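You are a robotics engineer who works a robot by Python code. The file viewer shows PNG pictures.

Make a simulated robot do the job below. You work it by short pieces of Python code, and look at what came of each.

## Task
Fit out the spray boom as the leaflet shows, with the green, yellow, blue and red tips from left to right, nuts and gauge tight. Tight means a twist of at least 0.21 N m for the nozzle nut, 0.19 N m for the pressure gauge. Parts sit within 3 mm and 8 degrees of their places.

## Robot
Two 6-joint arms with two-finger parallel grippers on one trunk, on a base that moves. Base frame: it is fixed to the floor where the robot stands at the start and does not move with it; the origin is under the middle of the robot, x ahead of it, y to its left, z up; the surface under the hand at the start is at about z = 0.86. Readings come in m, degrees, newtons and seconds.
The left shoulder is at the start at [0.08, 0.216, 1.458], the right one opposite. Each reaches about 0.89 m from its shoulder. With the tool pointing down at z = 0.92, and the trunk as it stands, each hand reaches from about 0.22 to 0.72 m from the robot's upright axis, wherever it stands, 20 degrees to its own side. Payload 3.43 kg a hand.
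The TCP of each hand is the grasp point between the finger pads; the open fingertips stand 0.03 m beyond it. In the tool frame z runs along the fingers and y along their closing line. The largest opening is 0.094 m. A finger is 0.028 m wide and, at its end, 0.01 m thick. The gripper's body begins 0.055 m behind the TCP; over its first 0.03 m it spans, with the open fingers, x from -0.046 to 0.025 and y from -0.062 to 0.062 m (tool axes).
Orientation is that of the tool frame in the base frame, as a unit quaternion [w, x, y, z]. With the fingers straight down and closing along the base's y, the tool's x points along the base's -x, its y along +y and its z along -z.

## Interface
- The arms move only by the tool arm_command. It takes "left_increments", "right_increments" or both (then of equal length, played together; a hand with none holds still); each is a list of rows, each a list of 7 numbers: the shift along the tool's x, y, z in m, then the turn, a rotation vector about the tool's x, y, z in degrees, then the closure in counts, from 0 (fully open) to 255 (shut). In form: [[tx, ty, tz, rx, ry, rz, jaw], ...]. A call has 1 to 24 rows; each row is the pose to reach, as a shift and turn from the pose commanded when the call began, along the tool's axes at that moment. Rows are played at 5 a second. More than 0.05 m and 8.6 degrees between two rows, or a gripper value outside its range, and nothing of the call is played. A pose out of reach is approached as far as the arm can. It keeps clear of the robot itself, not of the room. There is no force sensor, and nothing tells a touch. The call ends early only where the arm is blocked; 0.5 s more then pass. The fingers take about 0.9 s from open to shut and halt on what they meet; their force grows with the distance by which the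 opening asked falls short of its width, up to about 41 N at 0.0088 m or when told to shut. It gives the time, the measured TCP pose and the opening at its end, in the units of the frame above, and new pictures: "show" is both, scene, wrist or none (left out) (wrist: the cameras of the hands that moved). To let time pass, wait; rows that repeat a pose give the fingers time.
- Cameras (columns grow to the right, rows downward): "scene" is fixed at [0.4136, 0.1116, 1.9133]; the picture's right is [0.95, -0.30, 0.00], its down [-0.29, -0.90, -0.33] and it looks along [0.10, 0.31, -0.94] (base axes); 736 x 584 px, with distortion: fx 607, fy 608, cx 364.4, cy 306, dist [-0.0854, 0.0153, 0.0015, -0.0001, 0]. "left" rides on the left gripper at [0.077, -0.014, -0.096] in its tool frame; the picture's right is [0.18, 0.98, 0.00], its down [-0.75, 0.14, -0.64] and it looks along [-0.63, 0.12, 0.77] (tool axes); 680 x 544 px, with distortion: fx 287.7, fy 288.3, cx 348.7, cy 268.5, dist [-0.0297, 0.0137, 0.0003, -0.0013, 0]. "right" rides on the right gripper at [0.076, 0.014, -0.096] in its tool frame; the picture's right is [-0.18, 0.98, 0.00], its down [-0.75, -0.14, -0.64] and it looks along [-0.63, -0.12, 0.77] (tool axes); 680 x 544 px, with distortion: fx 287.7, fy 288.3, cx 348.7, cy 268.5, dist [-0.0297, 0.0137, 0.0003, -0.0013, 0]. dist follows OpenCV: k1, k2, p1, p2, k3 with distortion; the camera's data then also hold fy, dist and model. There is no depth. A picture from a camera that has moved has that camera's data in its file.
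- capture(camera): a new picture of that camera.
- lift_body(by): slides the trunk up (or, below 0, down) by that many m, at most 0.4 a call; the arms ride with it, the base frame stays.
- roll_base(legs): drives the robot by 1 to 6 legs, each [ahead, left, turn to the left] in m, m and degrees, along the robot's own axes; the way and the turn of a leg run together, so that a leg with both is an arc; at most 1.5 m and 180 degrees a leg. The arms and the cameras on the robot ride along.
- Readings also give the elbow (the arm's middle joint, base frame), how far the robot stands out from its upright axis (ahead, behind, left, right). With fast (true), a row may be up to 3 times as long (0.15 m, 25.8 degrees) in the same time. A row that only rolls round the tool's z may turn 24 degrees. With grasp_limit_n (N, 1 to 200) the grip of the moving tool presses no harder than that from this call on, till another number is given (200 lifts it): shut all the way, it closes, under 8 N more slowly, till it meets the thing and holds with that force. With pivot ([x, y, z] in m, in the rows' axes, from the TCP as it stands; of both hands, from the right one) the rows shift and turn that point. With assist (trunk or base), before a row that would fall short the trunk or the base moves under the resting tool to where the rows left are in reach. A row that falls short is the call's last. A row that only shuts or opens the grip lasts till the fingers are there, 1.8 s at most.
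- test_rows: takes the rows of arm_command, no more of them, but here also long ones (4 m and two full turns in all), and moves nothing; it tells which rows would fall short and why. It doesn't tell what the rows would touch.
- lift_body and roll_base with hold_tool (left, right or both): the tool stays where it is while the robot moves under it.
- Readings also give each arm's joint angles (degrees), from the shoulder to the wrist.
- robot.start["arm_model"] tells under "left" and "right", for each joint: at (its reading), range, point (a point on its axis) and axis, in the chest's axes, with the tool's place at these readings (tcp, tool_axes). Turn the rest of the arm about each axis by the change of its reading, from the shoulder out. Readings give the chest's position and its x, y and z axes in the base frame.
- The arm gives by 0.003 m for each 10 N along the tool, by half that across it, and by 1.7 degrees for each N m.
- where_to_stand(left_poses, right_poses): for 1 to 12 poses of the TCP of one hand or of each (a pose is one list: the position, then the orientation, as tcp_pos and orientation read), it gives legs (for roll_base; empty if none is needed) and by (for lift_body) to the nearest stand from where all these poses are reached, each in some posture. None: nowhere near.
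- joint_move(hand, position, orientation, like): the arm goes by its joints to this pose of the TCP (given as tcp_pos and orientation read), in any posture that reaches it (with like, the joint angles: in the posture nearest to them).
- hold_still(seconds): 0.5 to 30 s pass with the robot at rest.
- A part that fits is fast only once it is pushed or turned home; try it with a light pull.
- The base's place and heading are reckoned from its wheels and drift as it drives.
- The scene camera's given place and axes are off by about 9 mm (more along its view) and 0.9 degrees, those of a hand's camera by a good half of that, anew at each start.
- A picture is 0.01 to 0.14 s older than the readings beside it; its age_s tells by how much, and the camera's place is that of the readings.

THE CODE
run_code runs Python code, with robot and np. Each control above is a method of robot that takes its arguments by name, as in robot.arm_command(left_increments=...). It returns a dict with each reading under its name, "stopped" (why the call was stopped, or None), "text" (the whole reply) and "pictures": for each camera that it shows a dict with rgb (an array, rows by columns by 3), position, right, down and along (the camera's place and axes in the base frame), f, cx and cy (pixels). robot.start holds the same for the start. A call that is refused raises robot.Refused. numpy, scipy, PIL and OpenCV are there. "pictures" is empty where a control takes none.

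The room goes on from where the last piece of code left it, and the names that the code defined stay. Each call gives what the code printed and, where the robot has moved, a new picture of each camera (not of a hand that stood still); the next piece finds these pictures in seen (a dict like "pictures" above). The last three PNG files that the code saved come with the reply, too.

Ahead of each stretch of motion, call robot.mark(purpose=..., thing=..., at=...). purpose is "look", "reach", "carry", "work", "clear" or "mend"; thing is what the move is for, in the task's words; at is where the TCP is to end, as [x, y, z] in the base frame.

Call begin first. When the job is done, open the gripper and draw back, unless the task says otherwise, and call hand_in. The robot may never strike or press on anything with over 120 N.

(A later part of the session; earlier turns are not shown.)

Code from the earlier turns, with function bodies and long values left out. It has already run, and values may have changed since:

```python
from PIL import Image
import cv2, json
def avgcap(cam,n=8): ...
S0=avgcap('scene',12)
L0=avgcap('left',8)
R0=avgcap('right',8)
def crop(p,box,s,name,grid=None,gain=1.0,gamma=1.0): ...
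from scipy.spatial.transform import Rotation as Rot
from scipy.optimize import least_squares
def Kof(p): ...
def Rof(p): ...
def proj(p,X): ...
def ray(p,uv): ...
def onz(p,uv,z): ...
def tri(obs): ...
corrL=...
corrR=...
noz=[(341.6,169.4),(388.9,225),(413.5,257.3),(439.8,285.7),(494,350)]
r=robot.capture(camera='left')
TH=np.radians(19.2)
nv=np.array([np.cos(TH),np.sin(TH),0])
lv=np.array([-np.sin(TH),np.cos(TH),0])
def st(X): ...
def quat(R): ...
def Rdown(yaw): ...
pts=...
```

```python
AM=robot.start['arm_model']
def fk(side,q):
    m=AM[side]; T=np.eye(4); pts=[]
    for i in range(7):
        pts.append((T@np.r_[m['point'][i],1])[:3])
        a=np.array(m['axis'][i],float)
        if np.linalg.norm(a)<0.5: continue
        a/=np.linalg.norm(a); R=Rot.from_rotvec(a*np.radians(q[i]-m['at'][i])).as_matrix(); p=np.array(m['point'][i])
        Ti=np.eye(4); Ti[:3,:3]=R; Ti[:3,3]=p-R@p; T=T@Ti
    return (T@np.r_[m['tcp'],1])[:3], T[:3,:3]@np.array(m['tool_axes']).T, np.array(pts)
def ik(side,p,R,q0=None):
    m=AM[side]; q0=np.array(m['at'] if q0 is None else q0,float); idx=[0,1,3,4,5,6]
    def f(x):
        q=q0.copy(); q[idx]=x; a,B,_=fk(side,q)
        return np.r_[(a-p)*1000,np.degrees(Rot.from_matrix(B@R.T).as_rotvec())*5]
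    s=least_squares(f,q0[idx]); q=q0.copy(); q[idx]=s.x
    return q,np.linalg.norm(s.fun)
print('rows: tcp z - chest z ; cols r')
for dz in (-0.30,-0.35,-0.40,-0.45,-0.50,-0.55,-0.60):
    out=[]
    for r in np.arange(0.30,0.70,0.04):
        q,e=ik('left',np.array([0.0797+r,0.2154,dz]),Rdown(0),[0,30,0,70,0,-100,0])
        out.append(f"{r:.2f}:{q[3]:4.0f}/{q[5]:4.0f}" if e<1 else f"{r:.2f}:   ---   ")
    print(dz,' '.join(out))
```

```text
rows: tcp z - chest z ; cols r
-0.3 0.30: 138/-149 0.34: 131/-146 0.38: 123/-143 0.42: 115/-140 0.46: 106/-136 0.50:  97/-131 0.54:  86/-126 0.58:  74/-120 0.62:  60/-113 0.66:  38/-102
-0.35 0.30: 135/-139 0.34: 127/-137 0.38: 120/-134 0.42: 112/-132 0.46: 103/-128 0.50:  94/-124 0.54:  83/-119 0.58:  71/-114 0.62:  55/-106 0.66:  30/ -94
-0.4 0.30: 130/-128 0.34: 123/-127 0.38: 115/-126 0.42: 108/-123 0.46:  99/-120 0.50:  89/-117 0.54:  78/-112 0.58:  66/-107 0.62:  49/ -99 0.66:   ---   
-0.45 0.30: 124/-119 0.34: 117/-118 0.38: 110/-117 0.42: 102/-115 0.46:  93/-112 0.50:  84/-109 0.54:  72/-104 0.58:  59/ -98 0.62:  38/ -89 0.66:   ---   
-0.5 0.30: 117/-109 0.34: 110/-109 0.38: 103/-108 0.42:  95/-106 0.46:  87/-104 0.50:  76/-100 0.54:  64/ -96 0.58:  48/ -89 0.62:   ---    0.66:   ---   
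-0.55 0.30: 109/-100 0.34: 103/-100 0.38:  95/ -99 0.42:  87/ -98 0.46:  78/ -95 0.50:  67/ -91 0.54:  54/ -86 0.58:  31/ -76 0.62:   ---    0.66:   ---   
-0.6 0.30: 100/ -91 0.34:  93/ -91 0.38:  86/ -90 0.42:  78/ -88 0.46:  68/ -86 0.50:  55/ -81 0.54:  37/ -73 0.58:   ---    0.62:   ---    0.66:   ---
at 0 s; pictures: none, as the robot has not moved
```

```python
def pert(p,x):
    q=dict(p); R=Rot.from_rotvec(x[3:6]).as_matrix()@Rof(p)
    q['position']=p['position']+x[:3]; q['right'],q['down'],q['along']=R.T; return q
names=list(corrL)+list(corrR)
X0=np.array([tri([(S0,a),(L0,b)])[0] for a,b in corrL.values()]+[tri([(S0,a),(R0,b)])[0] for a,b in corrR.values()])
def f(x):
    s,l,r=pert(S0,x[:6]),pert(L0,x[6:12]),pert(R0,x[12:18]); X=x[18:].reshape(-1,3); res=[]
    for i,k in enumerate(names):
        a,b=(corrL|corrR)[k]; c=l if k in corrL else r
        res+=list((proj(s,X[i])[0]-a)/0.5)+list((proj(c,X[i])[0]-b)/0.7)
    res+=list(x[:3]/0.007)+list(x[3:6]/np.radians(0.6))
    for o in (6,12): res+=list(x[o:o+3]/0.003)+list(x[o+3:o+6]/np.radians(0.35))
    z=lambda k:X[names.index(k),2]
    res+=[(z(a)-z(b))/0.0007 for a,b in [('gask1','gask2'),('green','blue'),('green','red'),('str_w1','str_o1'),('str_w1','str_o2'),('nut1','nut4'),('matc','matc2'),('screwL','screwR')]]
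    return np.array(res)
s=least_squares(f,np.r_[np.zeros(18),X0.ravel()])
print(s.cost); print(s.x[:18].reshape(3,6)*[1000,1000,1000,57.3,57.3,57.3])
Xs=s.x[18:].reshape(-1,3)
for k,X in zip(names,Xs): print(k,X,st(X))
S0c=pert(S0,s.x[:6])
zn=Xs[names.index('noz4'),2]
print(onz(S0c,noz,zn)); print(st(onz(S0c,noz,zn)))
print(st(onz(S0c,[(171,203),(258,322),(400,520)],0.865)))
```

```text
10.514987311627067
[[ 2.2273 -7.7092  4.6834 -0.1691 -0.3489  0.6144]
 [ 4.9445  0.3774 -4.1626 -0.2533 -0.0737 -0.0568]
 [-5.3536  1.0386  3.3024  0.1628  0.1882  0.3165]]
gask1 [0.4089 0.496  0.893 ] [0.5493 0.3339 0.893 ]
gask2 [0.3885 0.5525 0.893 ] [0.5486 0.394  0.893 ]
green [0.4836 0.4703 0.8959] [0.6114 0.2851 0.8959]
blue [0.4219 0.578  0.8959] [0.5885 0.4072 0.8959]
red [0.3778 0.6665 0.8959] [0.576  0.5052 0.8959]
str_w1 [0.473  0.5193 0.9004] [0.6175 0.3349 0.9004]
str_o1 [0.452  0.5756 0.9004] [0.6161 0.395  0.9004]
str_o2 [0.4111 0.689  0.9003] [0.6148 0.5155 0.9003]
nut1 [0.4409 0.4528 0.903 ] [0.5652 0.2826 0.903 ]
matc [0.4315 0.7353 0.8793] [0.6493 0.5525 0.8793]
screwL [0.5472 0.5996 0.874 ] [0.714  0.3863 0.874 ]
gauge [0.5868 0.2052 0.9143] [0.6217 0.0008 0.9143]
nut4 [0.5105 0.2623 0.9029] [0.5684 0.0798 0.9029]
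screwR [0.6423 0.3368 0.874 ] [0.7174 0.1068 0.874 ]
noz4 [0.6985 0.2831 0.9633] [0.7527 0.0376 0.9633]
matc2 [0.6385 0.1616 0.8791] [ 0.6561 -0.0574  0.8791]
[[0.5557 0.679  0.9633]
 [0.6033 0.5474 0.9633]
 [0.6249 0.4767 0.9633]
 [0.6508 0.4144 0.9633]
 [0.6987 0.2828 0.9633]]
[[0.7481 0.4585 0.9633]
 [0.7498 0.3185 0.9633]
 [0.7469 0.2446 0.9633]
 [0.7509 0.1773 0.9633]
 [0.7528 0.0373 0.9633]]
[[ 0.4665  0.6474  0.865 ]
 [ 0.4726  0.3395  0.865 ]
 [ 0.4742 -0.0854  0.865 ]]
at 0 s; pictures: none, as the robot has not moved
```

```python
VIEWS={}; LOG=[]
def short(r):
    return {k:r[k] for k in ['stopped','t','left_tcp_pos','left_orientation','left_finger_gap','left_joint angles','chest position','robot x, y, heading'] if k in r}
robot.mark(purpose='reach',thing='orange strainer',at=[0.43,0.60,1.04])
r=robot.roll_base(legs=[[0.086,0.104,0]]); print(r['text']); LOG.append(r)
VIEWS['L1']=avgcap('left',6); VIEWS['R1']=avgcap('right',6); VIEWS['S1']=avgcap('scene',4)
r=robot.lift_body(by=0.04); print(r['text']); LOG.append(r)
VIEWS['L2']=avgcap('left',6); VIEWS['R2']=avgcap('right',6)
for k in ('L1','L2','R1','R2'): print(k,{a:b for a,b in VIEWS[k].items() if a in('position','right','down','along')})
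```

```text
t: 1.6
left_tcp_pos: [0.429, 0.5992, 1.0019]
left_orientation: [0.0, -0.001, 1.0, 0.002]
left_finger_gap: 0.094
left_joint angles: [46.7, 7.3, 0.0, 107.9, 0.0, -115.2, -46.8]
left_elbow: [0.2217, 0.3836, 1.105]
right_tcp_pos: [0.6091, 0.1789, 1.0003]
right_orientation: [0.001, 0.0, 1.0, 0.0]
right_finger_gap: 0.0939
right_joint angles: [-33.2, 30.4, 0.0, 73.5, 0.0, -104.0, 33.2]
right_elbow: [0.3467, 0.0079, 1.1638]
trunk travel left (down, up): [-0.789, 0.051]
robot x, y, heading: [0.0857, 0.1052, 0.1]
stands out: [0.577, 0.403, 0.557, 0.374]
chest position: [0.0828, 0.1016, 1.4575]
chest axes: [[1.0, 0.0015, 0.0014], [-0.0015, 1.0, 0.0019], [-0.0014, -0.0019, 1.0]]
t: 2.8
left_tcp_pos: [0.4291, 0.6037, 1.0394]
left_orientation: [-0.001, -0.001, 1.0, 0.0]
left_finger_gap: 0.094
left_joint angles: [46.8, 7.4, 0.0, 108.0, -0.1, -115.3, -46.9]
left_elbow: [0.222, 0.3795, 1.1437]
right_tcp_pos: [0.6115, 0.1823, 1.0395]
right_orientation: [0.0, 0.0, 1.0, -0.001]
right_finger_gap: 0.0939
right_joint angles: [-33.3, 30.5, 0.0, 73.5, 0.0, -104.0, 33.2]
right_elbow: [0.3439, 0.0077, 1.2053]
trunk travel left (down, up): [-0.829, 0.011]
robot x, y, heading: [0.0861, 0.1057, 0.1]
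stands out: [0.579, 0.403, 0.56, 0.374]
chest position: [0.0867, 0.1059, 1.4963]
chest axes: [[1.0, 0.0017, -0.0007], [-0.0017, 1.0, -0.0004], [0.0007, 0.0004, 1.0]]
L1 {'position': array([0.3511, 0.5866, 1.0975]), 'right': array([-0.1855,  0.9827,  0.0028]), 'down': array([0.7523, 0.1401, 0.6438]), 'along': array([ 0.6321,  0.1216, -0.7652])}
L2 {'position': array([0.3546, 0.5886, 1.1357]), 'right': array([-0.1859,  0.9826,  0.0012]), 'down': array([0.7537, 0.1418, 0.6417]), 'along': array([ 0.6304,  0.1202, -0.7669])}
R1 {'position': array([0.5326, 0.1937, 1.096 ]), 'right': array([0.1824, 0.9833, 0.0011]), 'down': array([ 0.7537, -0.1404,  0.642 ]), 'along': array([ 0.6314, -0.1163, -0.7666])}
R2 {'position': array([0.5352, 0.1968, 1.1348]), 'right': array([ 0.1827,  0.9831, -0.0003]), 'down': array([ 0.7558, -0.1402,  0.6396]), 'along': array([ 0.6288, -0.1171, -0.7687])}
at 3 s; pictures: scene, right, left
```

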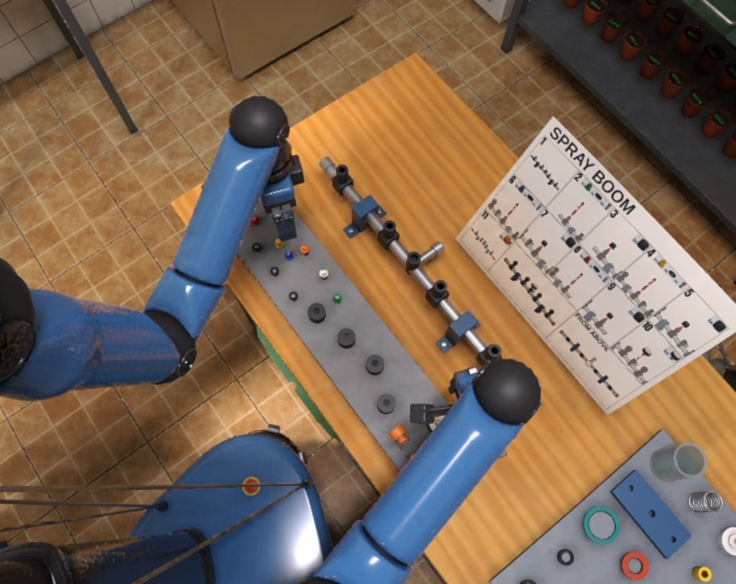

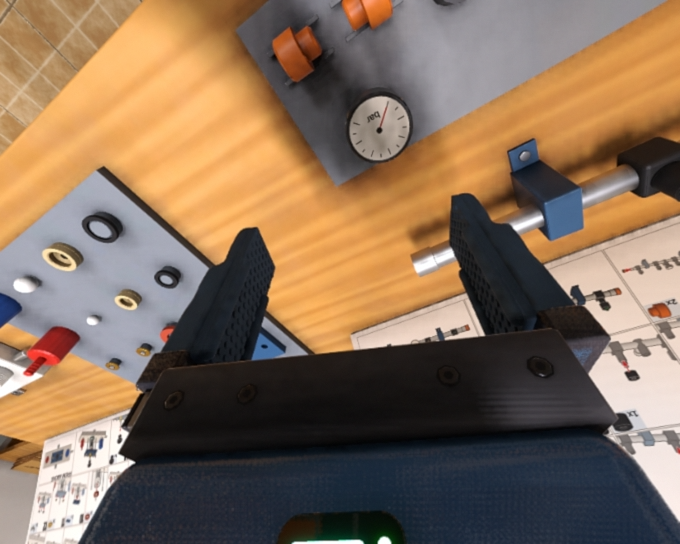

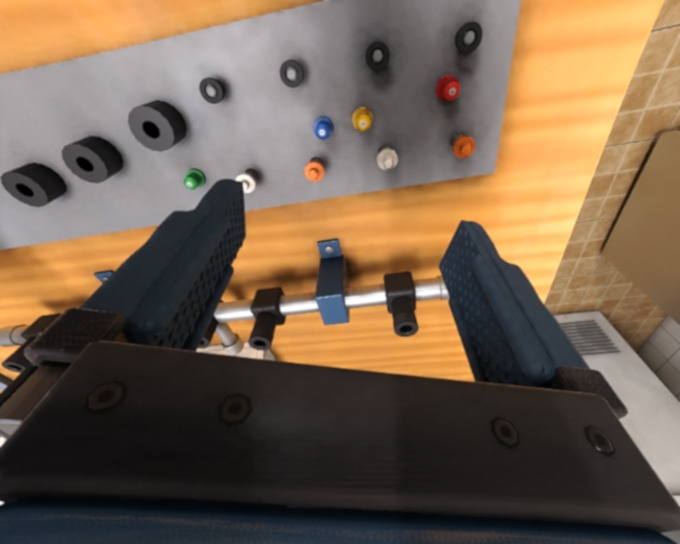

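```python
crop(VIEWS['L1'],(170,0,520,200),4,'a.png',20,gamma=0.75)
crop(VIEWS['L1'],(190,200,480,370),5,'b.png',20,gamma=0.7)
a=crop(VIEWS['R1'],(380,180,680,500),4,None,20); Image.fromarray(a[::-1,::-1]).save('c.png')
```

```text
at 3 s; pictures: a.png, b.png, c.png
```

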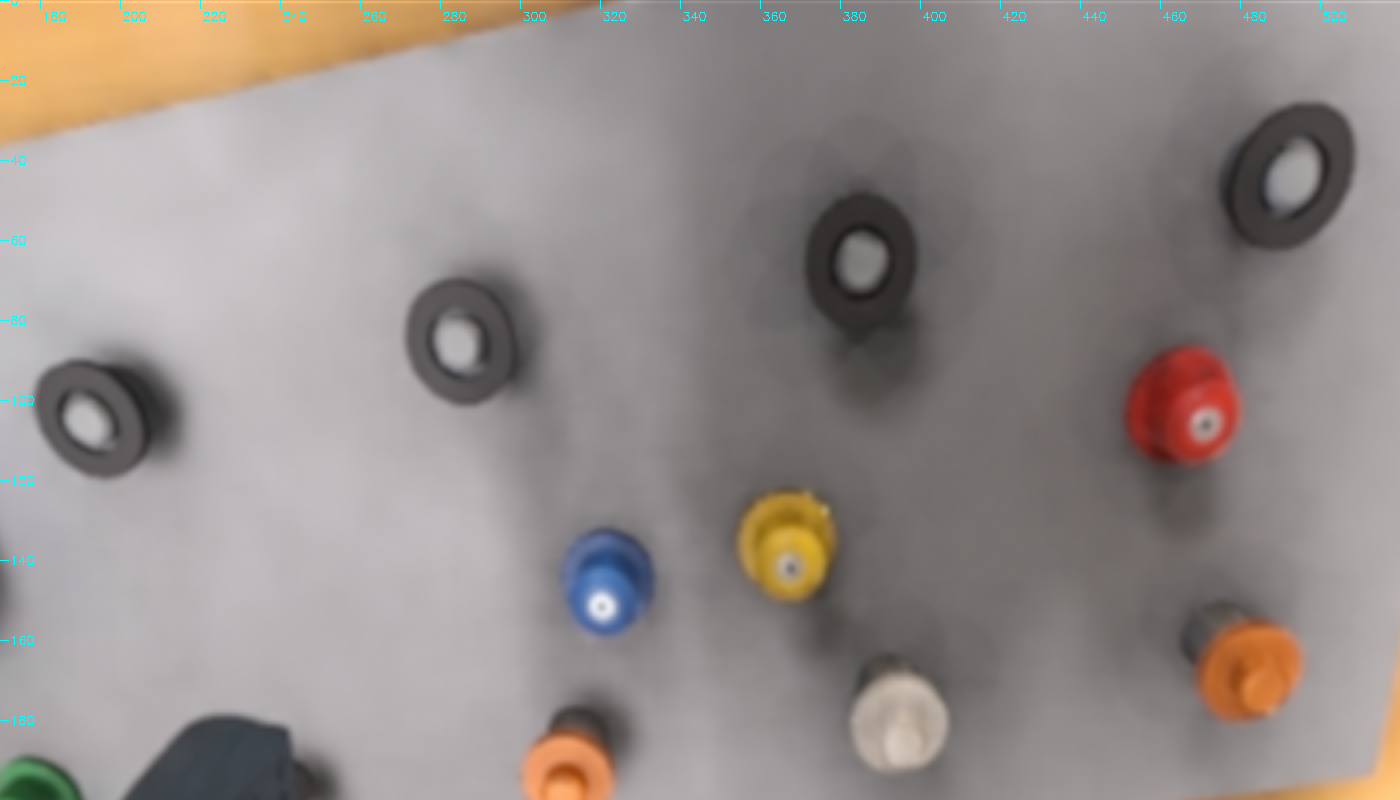

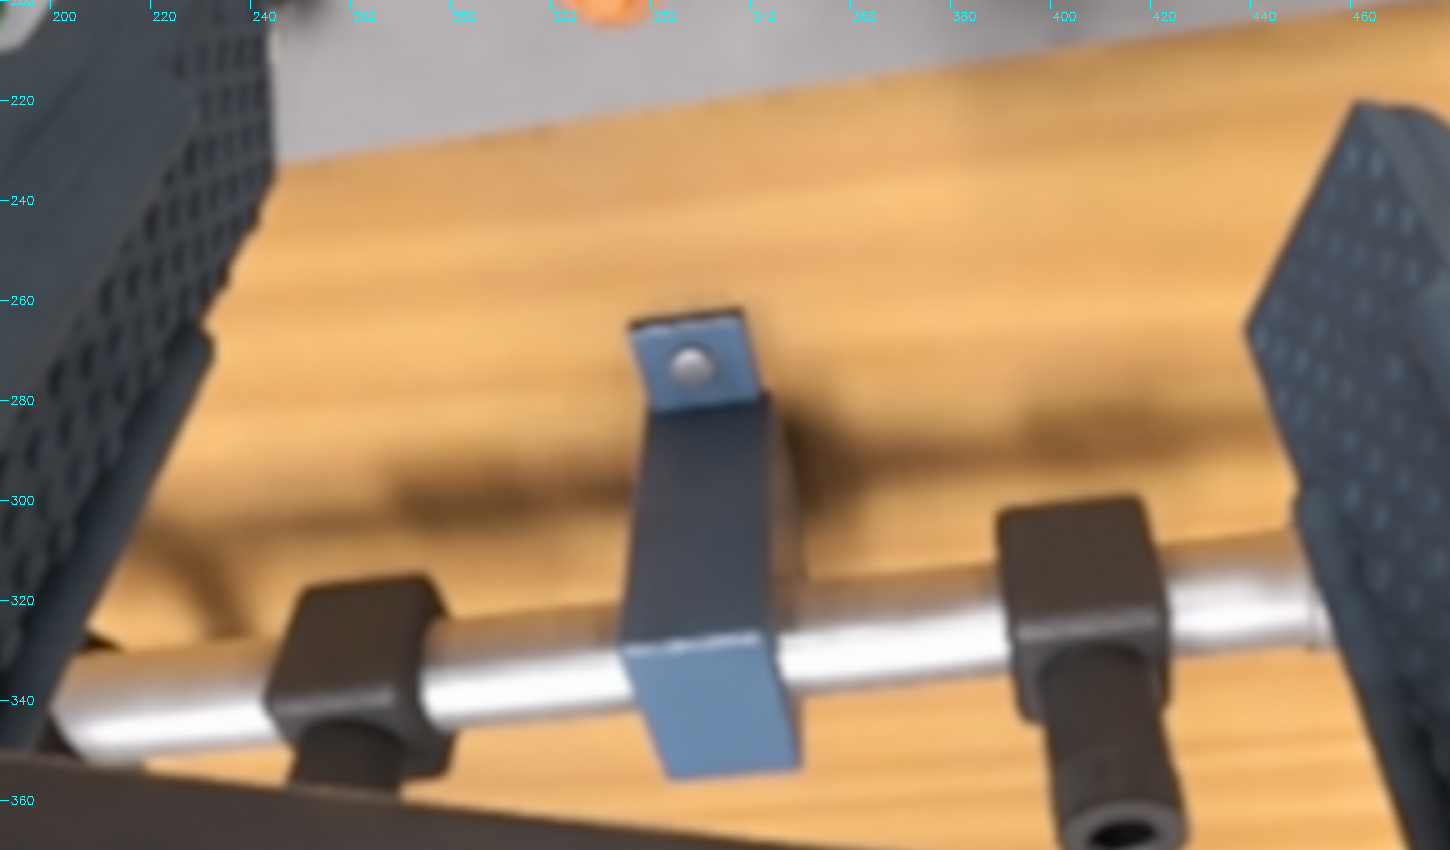

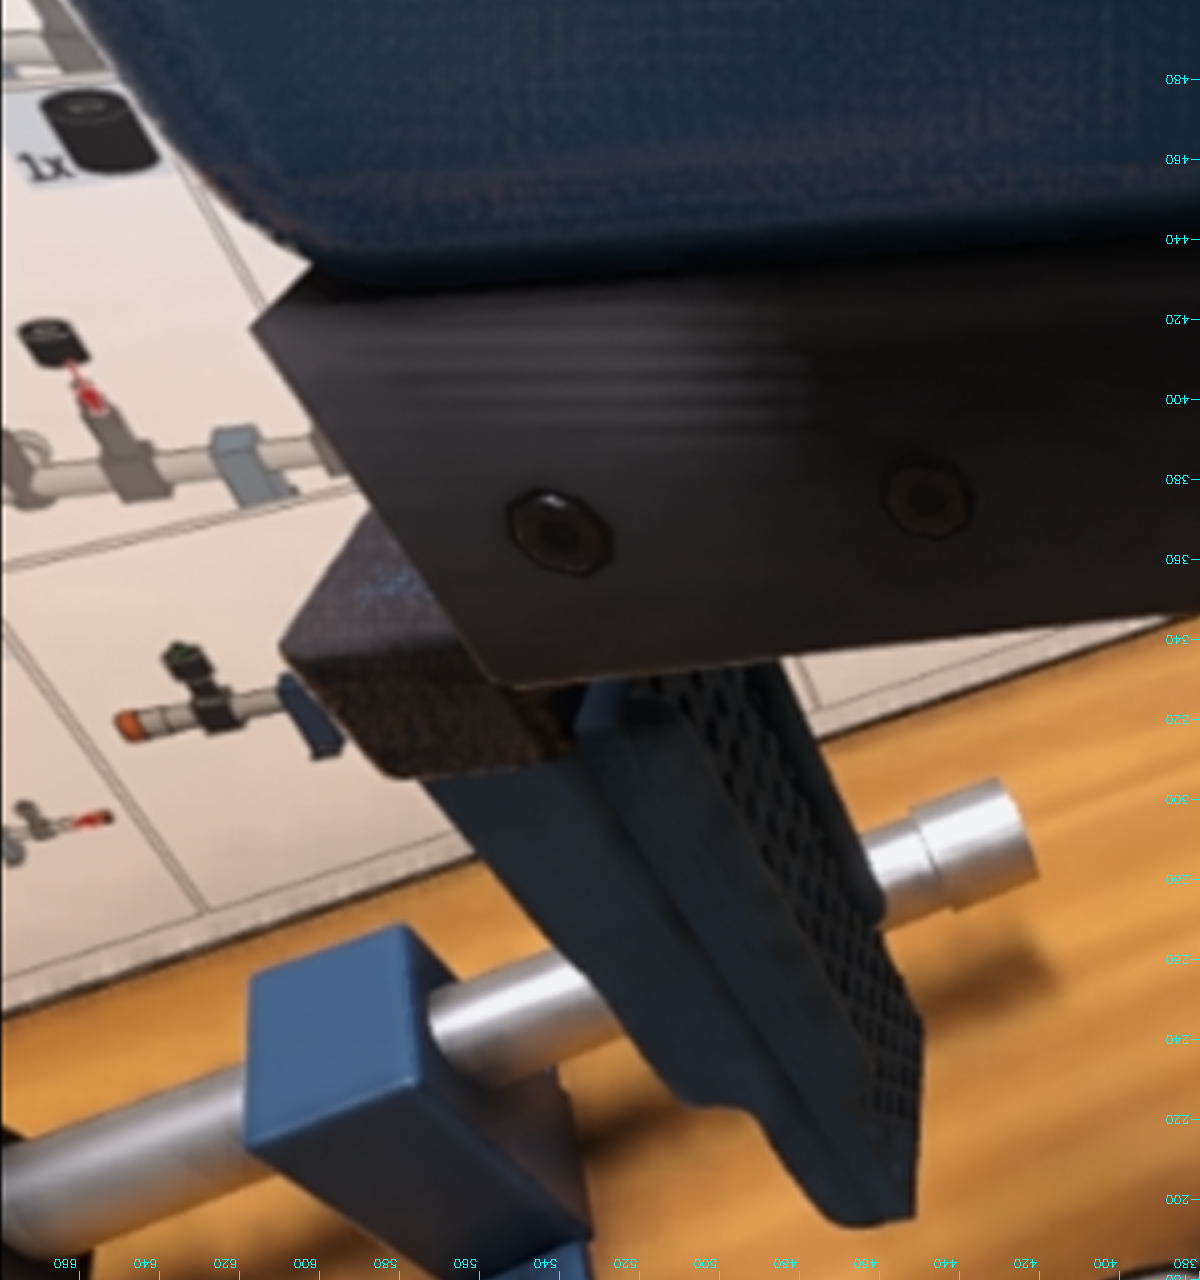

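```python
def Rq(q): return Rot.from_quat([q[1],q[2],q[3],q[0]]).as_matrix()
# nominal mount from readings (noisy) 
ts=[];Rs=[]
for rr,p in [(robot.start,L0),(LOG[0],VIEWS['L1']),(LOG[1],VIEWS['L2'])]:
    R=Rq(rr['left_orientation']); ts.append(R.T@(p['position']-rr['left_tcp_pos'])); Rs.append(R.T@Rof(p))
print(np.array(ts)); print([np.degrees(Rot.from_matrix(R@Rs[0].T).as_rotvec()) for R in Rs])
Rn=Rot.from_matrix(np.array(Rs)).mean().as_matrix(); print(Rn.T)
tn=np.array([0.077,-0.014,-0.096])
INTR={k:L0[k] for k in('f','fy','cx','cy','dist')}
def mkcam(pos,R,rgb=None):
    d=dict(INTR); d['position']=np.array(pos,float); d['right'],d['down'],d['along']=R.T; d['rgb']=rgb; return d
cn=mkcam(tn,Rn)
print(onz(cn,[(242.5,182),(245,234),(461,220.5),(439,266)],0.03))
a=crop(VIEWS['L2'],(190,165,270,290),8,None,10,gamma=0.6); b=crop(VIEWS['L2'],(425,205,505,330),8,None,10,gamma=0.6)
Image.fromarray(np.hstack([a,b])).save('a.png')
a=crop(L0,(190,165,270,290),8,None,10,gamma=0.6); b=crop(L0,(425,205,505,330),8,None,10,gamma=0.6)
Image.fromarray(np.hstack([a,b])).save('b.png')
```

```text
[[ 0.0754 -0.014  -0.0978]
 [ 0.0779 -0.0121 -0.0956]
 [ 0.0747 -0.015  -0.0962]]
[array([0., 0., 0.]), array([ 0.0054, -0.1497, -0.0084]), array([-0.1025, -0.1336, -0.0315])]
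[[ 0.1836  0.983   0.0002]
 [-0.7532  0.1408 -0.6426]
 [-0.6317  0.1178  0.7662]]
[[ 0.015  -0.052   0.03  ]
 [-0.0138 -0.052   0.03  ]
 [ 0.0145  0.0553  0.03  ]
 [-0.0156  0.0556  0.03  ]]
at 3 s; pictures: a.png, b.png
```

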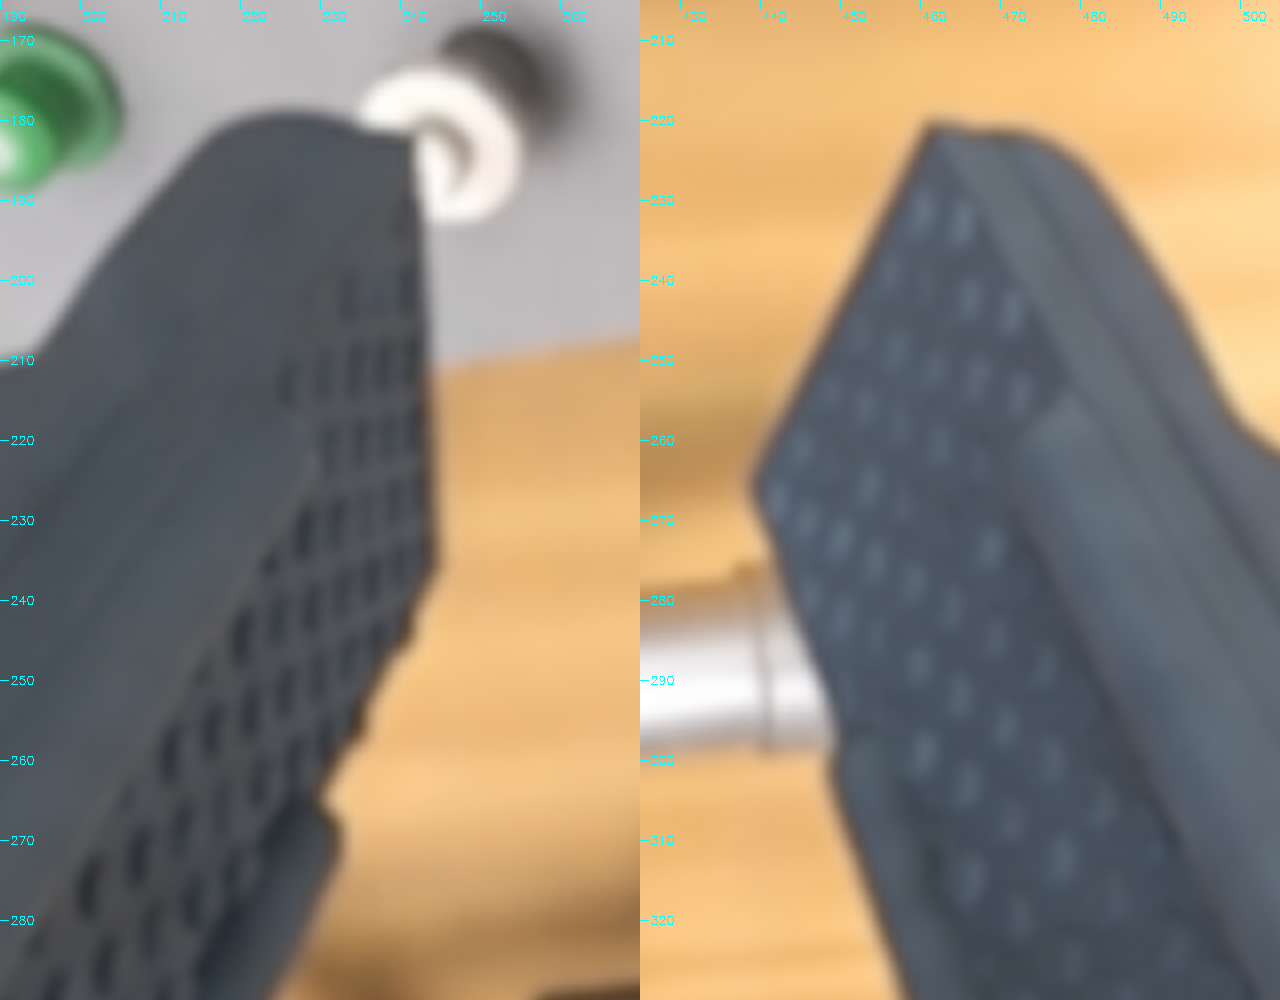

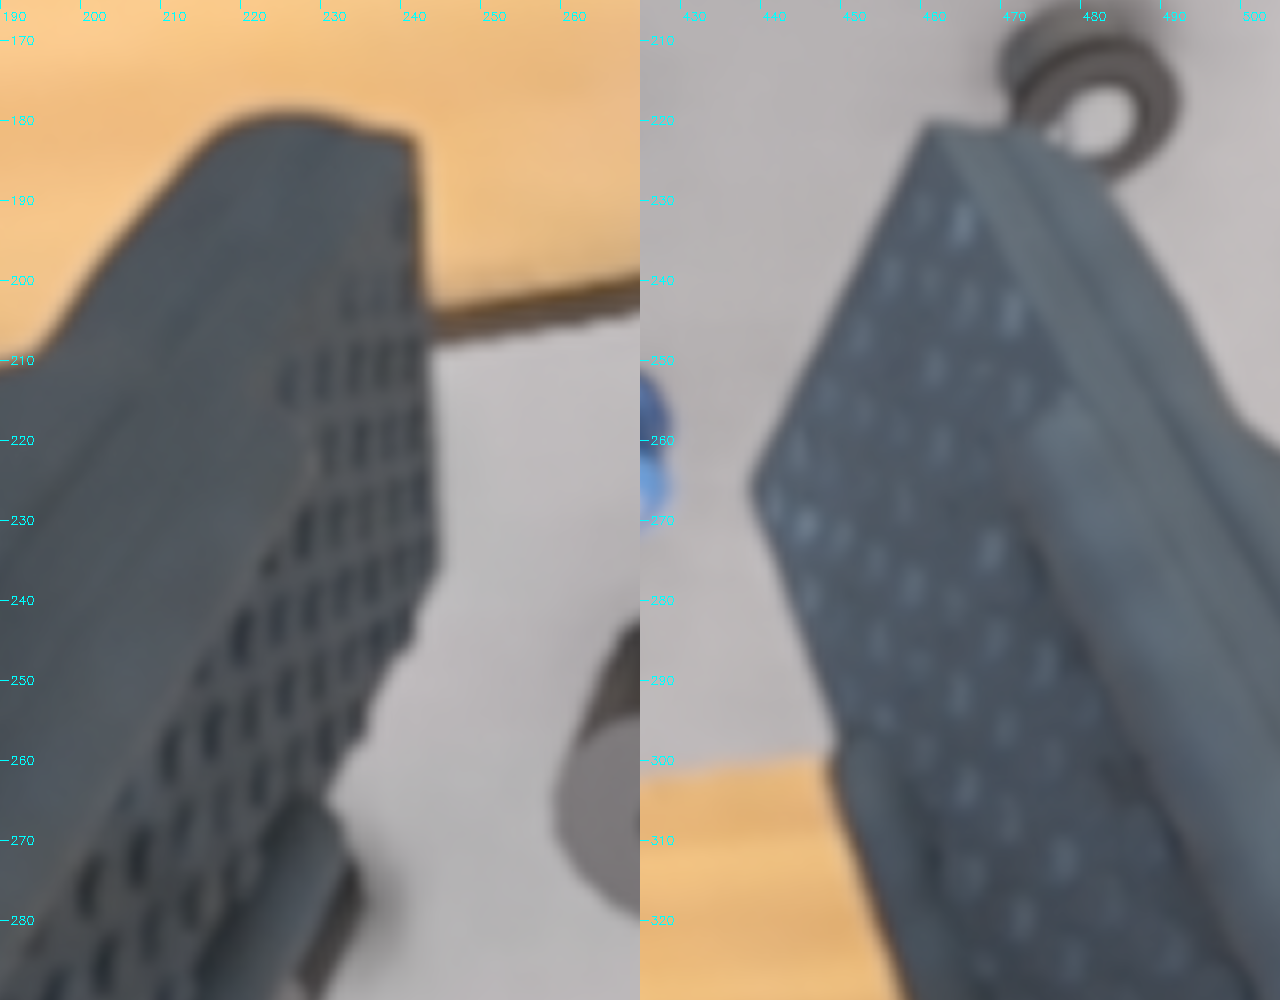

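```python
CMD={'left':dict(p=np.array([0.4298,0.6016,1.0404]),yaw=0.0,jaw=0.0),'right':dict(p=np.array([0.6112,0.1806,1.0398]),yaw=0.0,jaw=0.0)}
def cnt(gap): return float(np.clip(255*(1-gap/0.094),0,255))
def rows_for(side,seq):
    c=CMD[side]; R0=Rdown(c['yaw']); out=[]
    for p,yaw,jaw in seq:
        t=R0.T@(np.asarray(p)-c['p']); a=-(yaw-c['yaw'])
        out.append([float(t[0]),float(t[1]),float(t[2]),0.0,0.0,float(a),float(jaw)])
    return out
def plan(side,wps,vmax=0.04,wmax=8.3,n=None,blend=0.02,ease=True):
    """wps: list of (p,yaw,jaw); smooth path through rounded corners"""
    c=CMD[side]; W=[np.r_[c['p'],c['yaw'],c['jaw']]]
    for p,yaw,jaw in wps: W.append(np.r_[p,W[-1][3] if yaw is None else yaw,W[-1][4] if jaw is None else jaw])
    W=np.array(W); D=[W[0]]
    for i in range(1,len(W)-1):
        la=np.linalg.norm(W[i,:3]-W[i-1,:3]); lb=np.linalg.norm(W[i+1,:3]-W[i,:3])
        a=W[i]+(W[i-1]-W[i])*min(0.45,blend/max(la,1e-6)); b=W[i]+(W[i+1]-W[i])*min(0.45,blend/max(lb,1e-6))
        for s in np.linspace(0,1,12): D.append((1-s)**2*a+2*s*(1-s)*W[i]+s*s*b)
    D.append(W[-1]); D=np.array(D)
    d=np.maximum(np.linalg.norm(np.diff(D[:,:3],axis=0),axis=1)/vmax,np.abs(np.diff(D[:,3]))/wmax)+1e-6
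    s=np.r_[0,np.cumsum(d)]; T=s[-1]
    def prof(N):
        w=np.ones(N)
        if ease and N>=3: w[0]=0.5; w[-1]=0.35
        if ease and N>=6: w[1]=0.85; w[-2]=0.7
        return w
    N=1
    while prof(N).sum()<T: N+=1
    if n: N=max(N,n)
    u=np.cumsum(prof(N)); u=u/u[-1]*T
    Q=np.stack([np.interp(u,s,D[:,k]) for k in range(5)],1)
    return [(q[:3],q[3],q[4]) for q in Q]
HIST=[]
def play(left=None,right=None,quiet=False,**kw):
    if left is not None and right is not None: assert len(left)==len(right)
    N=len(left if left is not None else right); i=0
    while i<N:
        j=min(N,i+24); a={}
        # keep each call's turn under 180 deg
        if left is not None:
            while abs(left[j-1][1]-CMD['left']['yaw'])>MAXTURN: j-=1
            a['left_increments']=rows_for('left',left[i:j])
        if right is not None: a['right_increments']=rows_for('right',right[i:j])
        r=robot.arm_command(**a,**kw)
        for sd,sq in (('left',left),('right',right)):
            if sq is not None: CMD[sd]=dict(p=np.array(sq[j-1][0],float),yaw=float(sq[j-1][1]),jaw=float(sq[j-1][2]))
        HIST.append((dict(CMD['left']),{k:v for k,v in r.items() if k!='pictures'}))
        if r['stopped']: print('STOPPED',r['text']); return r
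        i=j
    if not quiet: rep(r)
    return r
MAXTURN=400
def rep(r):
    c=CMD['left']; dR=np.degrees(Rot.from_matrix(Rq(r['left_orientation'])@Rdown(c['yaw']).T).as_rotvec())
    print(f"t={r['t']} cmd={c['p']} yaw={c['yaw']:.1f} meas-cmd mm={np.round((r['left_tcp_pos']-c['p'])*1000,1)} rot={np.round(dR,2)} gap={r['left_finger_gap']} q={r['left_joint angles']} chest={r['chest position'][2]}")
def look(name,n=4):
    p=avgcap('left',n); p['cmd']=dict(CMD['left']); p['gap']=HIST[-1][1]['left_finger_gap']; VIEWS[name]=p; return p
VIEWS['L0']=L0
VIEWS['L0']['cmd']=dict(p=np.array([0.3438,0.4976,1.0004]),yaw=0.,jaw=0.)
VIEWS['L1']['cmd']=dict(p=np.array([0.4298,0.6016,1.0004]),yaw=0.,jaw=0.)
VIEWS['L2']['cmd']=dict(CMD['left'])
for k in('L0','L1','L2'): VIEWS[k]['gap']=0.094
tgt=np.array([0.411,0.689,0.985])
sr=plan('right',[((0.61,-0.17,1.04),-20,0)])
sl=plan('left',[(tgt,20,cnt(0.032))],n=len(sr))
print(len(sr),len(sl))
t=robot.test_rows(left_increments=rows_for('left',sl),right_increments=rows_for('right',sr)); print(t['text'])
```

```text
11 11
every row is in reach
at 3 s; pictures: scene
```

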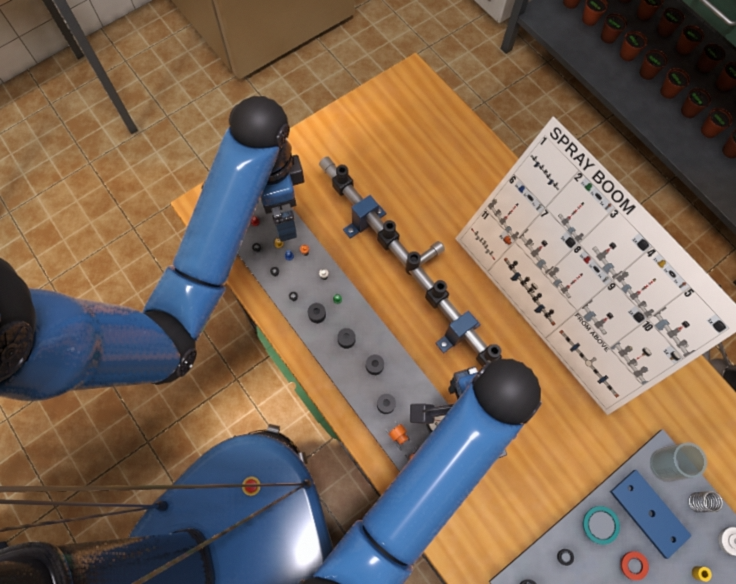

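```python
robot.mark(purpose='reach',thing='orange strainer',at=list(tgt))
r=play(sl,sr); look('L3',6)
crop(VIEWS['L3'],(250,60,450,300),5,'a.png',10,gamma=0.7)
```

```text
t=6.0 cmd=[0.411 0.689 0.985] yaw=20.0 meas-cmd mm=[-0.8  1.8  0.2] rot=[-0.11 -0.02 -0.08] gap=0.032 q=[56.4, 14.4, 0.0, 88.5, 0.1, -103.0, -36.6] chest=1.4965
at 6 s; pictures: scene, right, left, a.png
```

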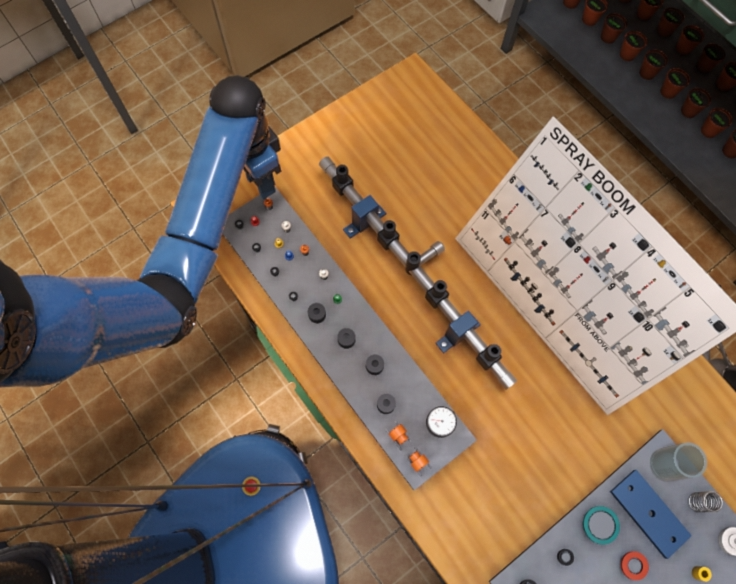

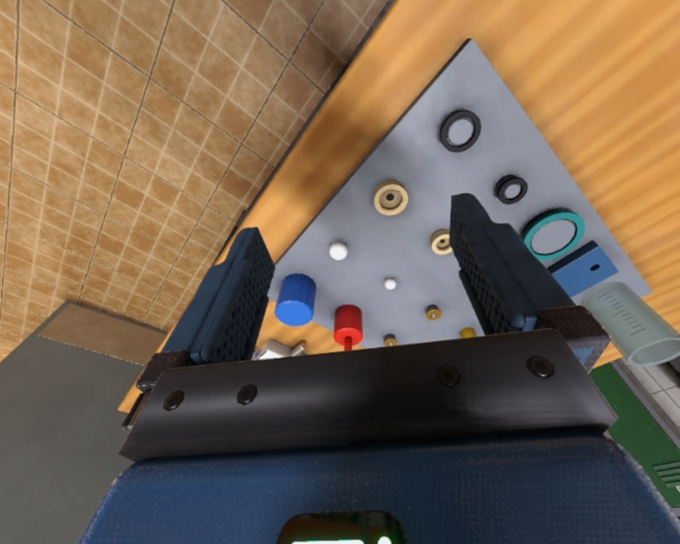

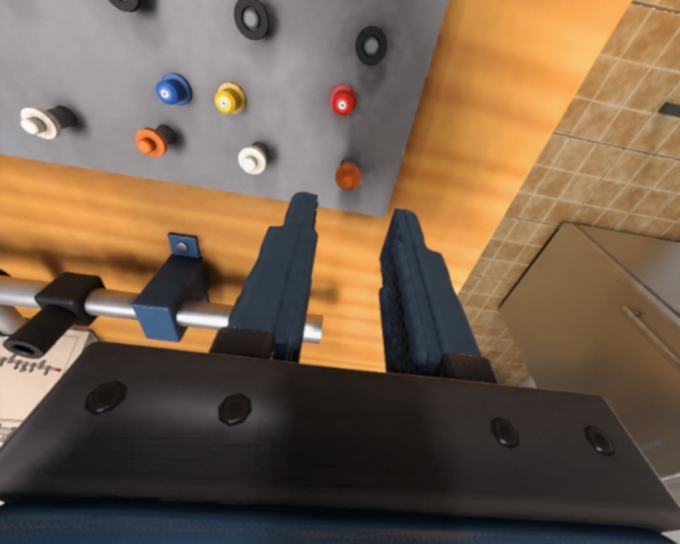

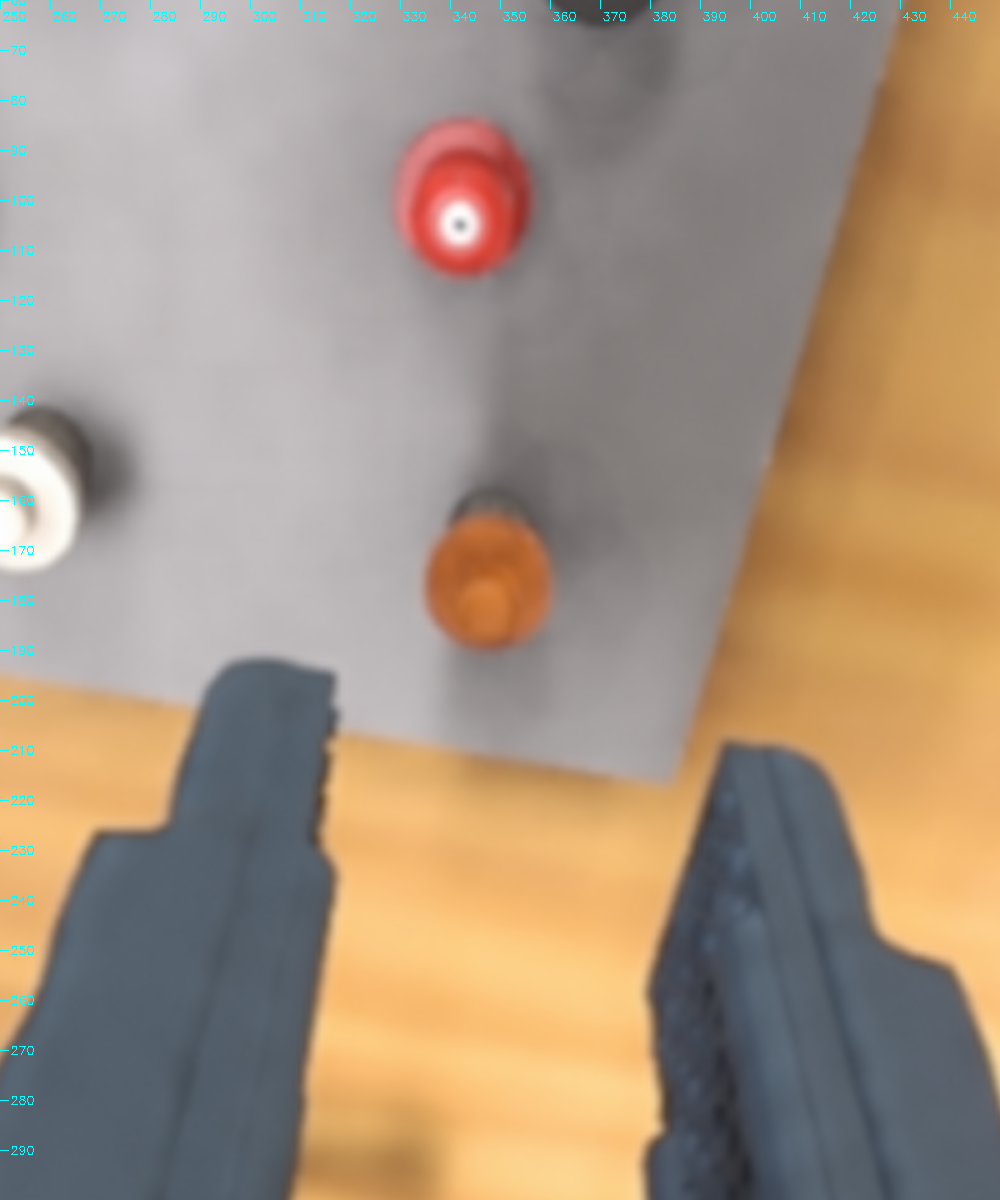

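```python
print(onz(cn,[(317.2,194.7),(394.5,208.2),(379.3,258)],0.03))
def shifted(c,dy): d=dict(c); d['position']=c['position']-np.array([0,dy,0]); return d
pairs={'Lnear':((242.2,181.7),(317.2,194.7),1),'Rnear':((460.7,220.2),(394.5,208.2),-1),'Rfar':((438.6,265.5),(379.3,258),-1),'Lrail':((229.8,222.5),(317.4,235),1),'Rrailfar':((448.3,300.5),(378.7,292),-1)}
for k,(a,b,sg) in pairs.items(): print(k,tri([(cn,a),(shifted(cn,sg*0.031),b)]))
crop(VIEWS['L3'],(200,180,500,400),4,'a.png',10,gamma=0.5)
S3=avgcap('scene',6); crop(S3,(215,110,315,230),9,'b.png',10,gamma=0.7)
```

```text
[[ 0.0149 -0.0175  0.03  ]
 [ 0.0149  0.0203  0.03  ]
 [-0.0163  0.0207  0.03  ]]
Lnear (array([ 0.0214, -0.0482,  0.017 ]), [np.float64(6.580178240133071e-05), np.float64(6.580178240133068e-05)])
Rnear (array([0.0214, 0.0476, 0.0165]), [np.float64(7.564392193618132e-05), np.float64(7.564392193619409e-05)])
Rfar (array([-0.0057,  0.0478,  0.0163]), [np.float64(0.00036148602076534593), np.float64(0.00036148602076534273)])
Lrail (array([ 0.0178, -0.0456, -0.0081]), [np.float64(0.00017109661414404132), np.float64(0.0001710966141440294)])
Rrailfar (array([-0.0038,  0.0448, -0.0102]), [np.float64(0.00018565835218493863), np.float64(0.00018565835218493744)])
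at 6 s; pictures: a.png, b.png
```

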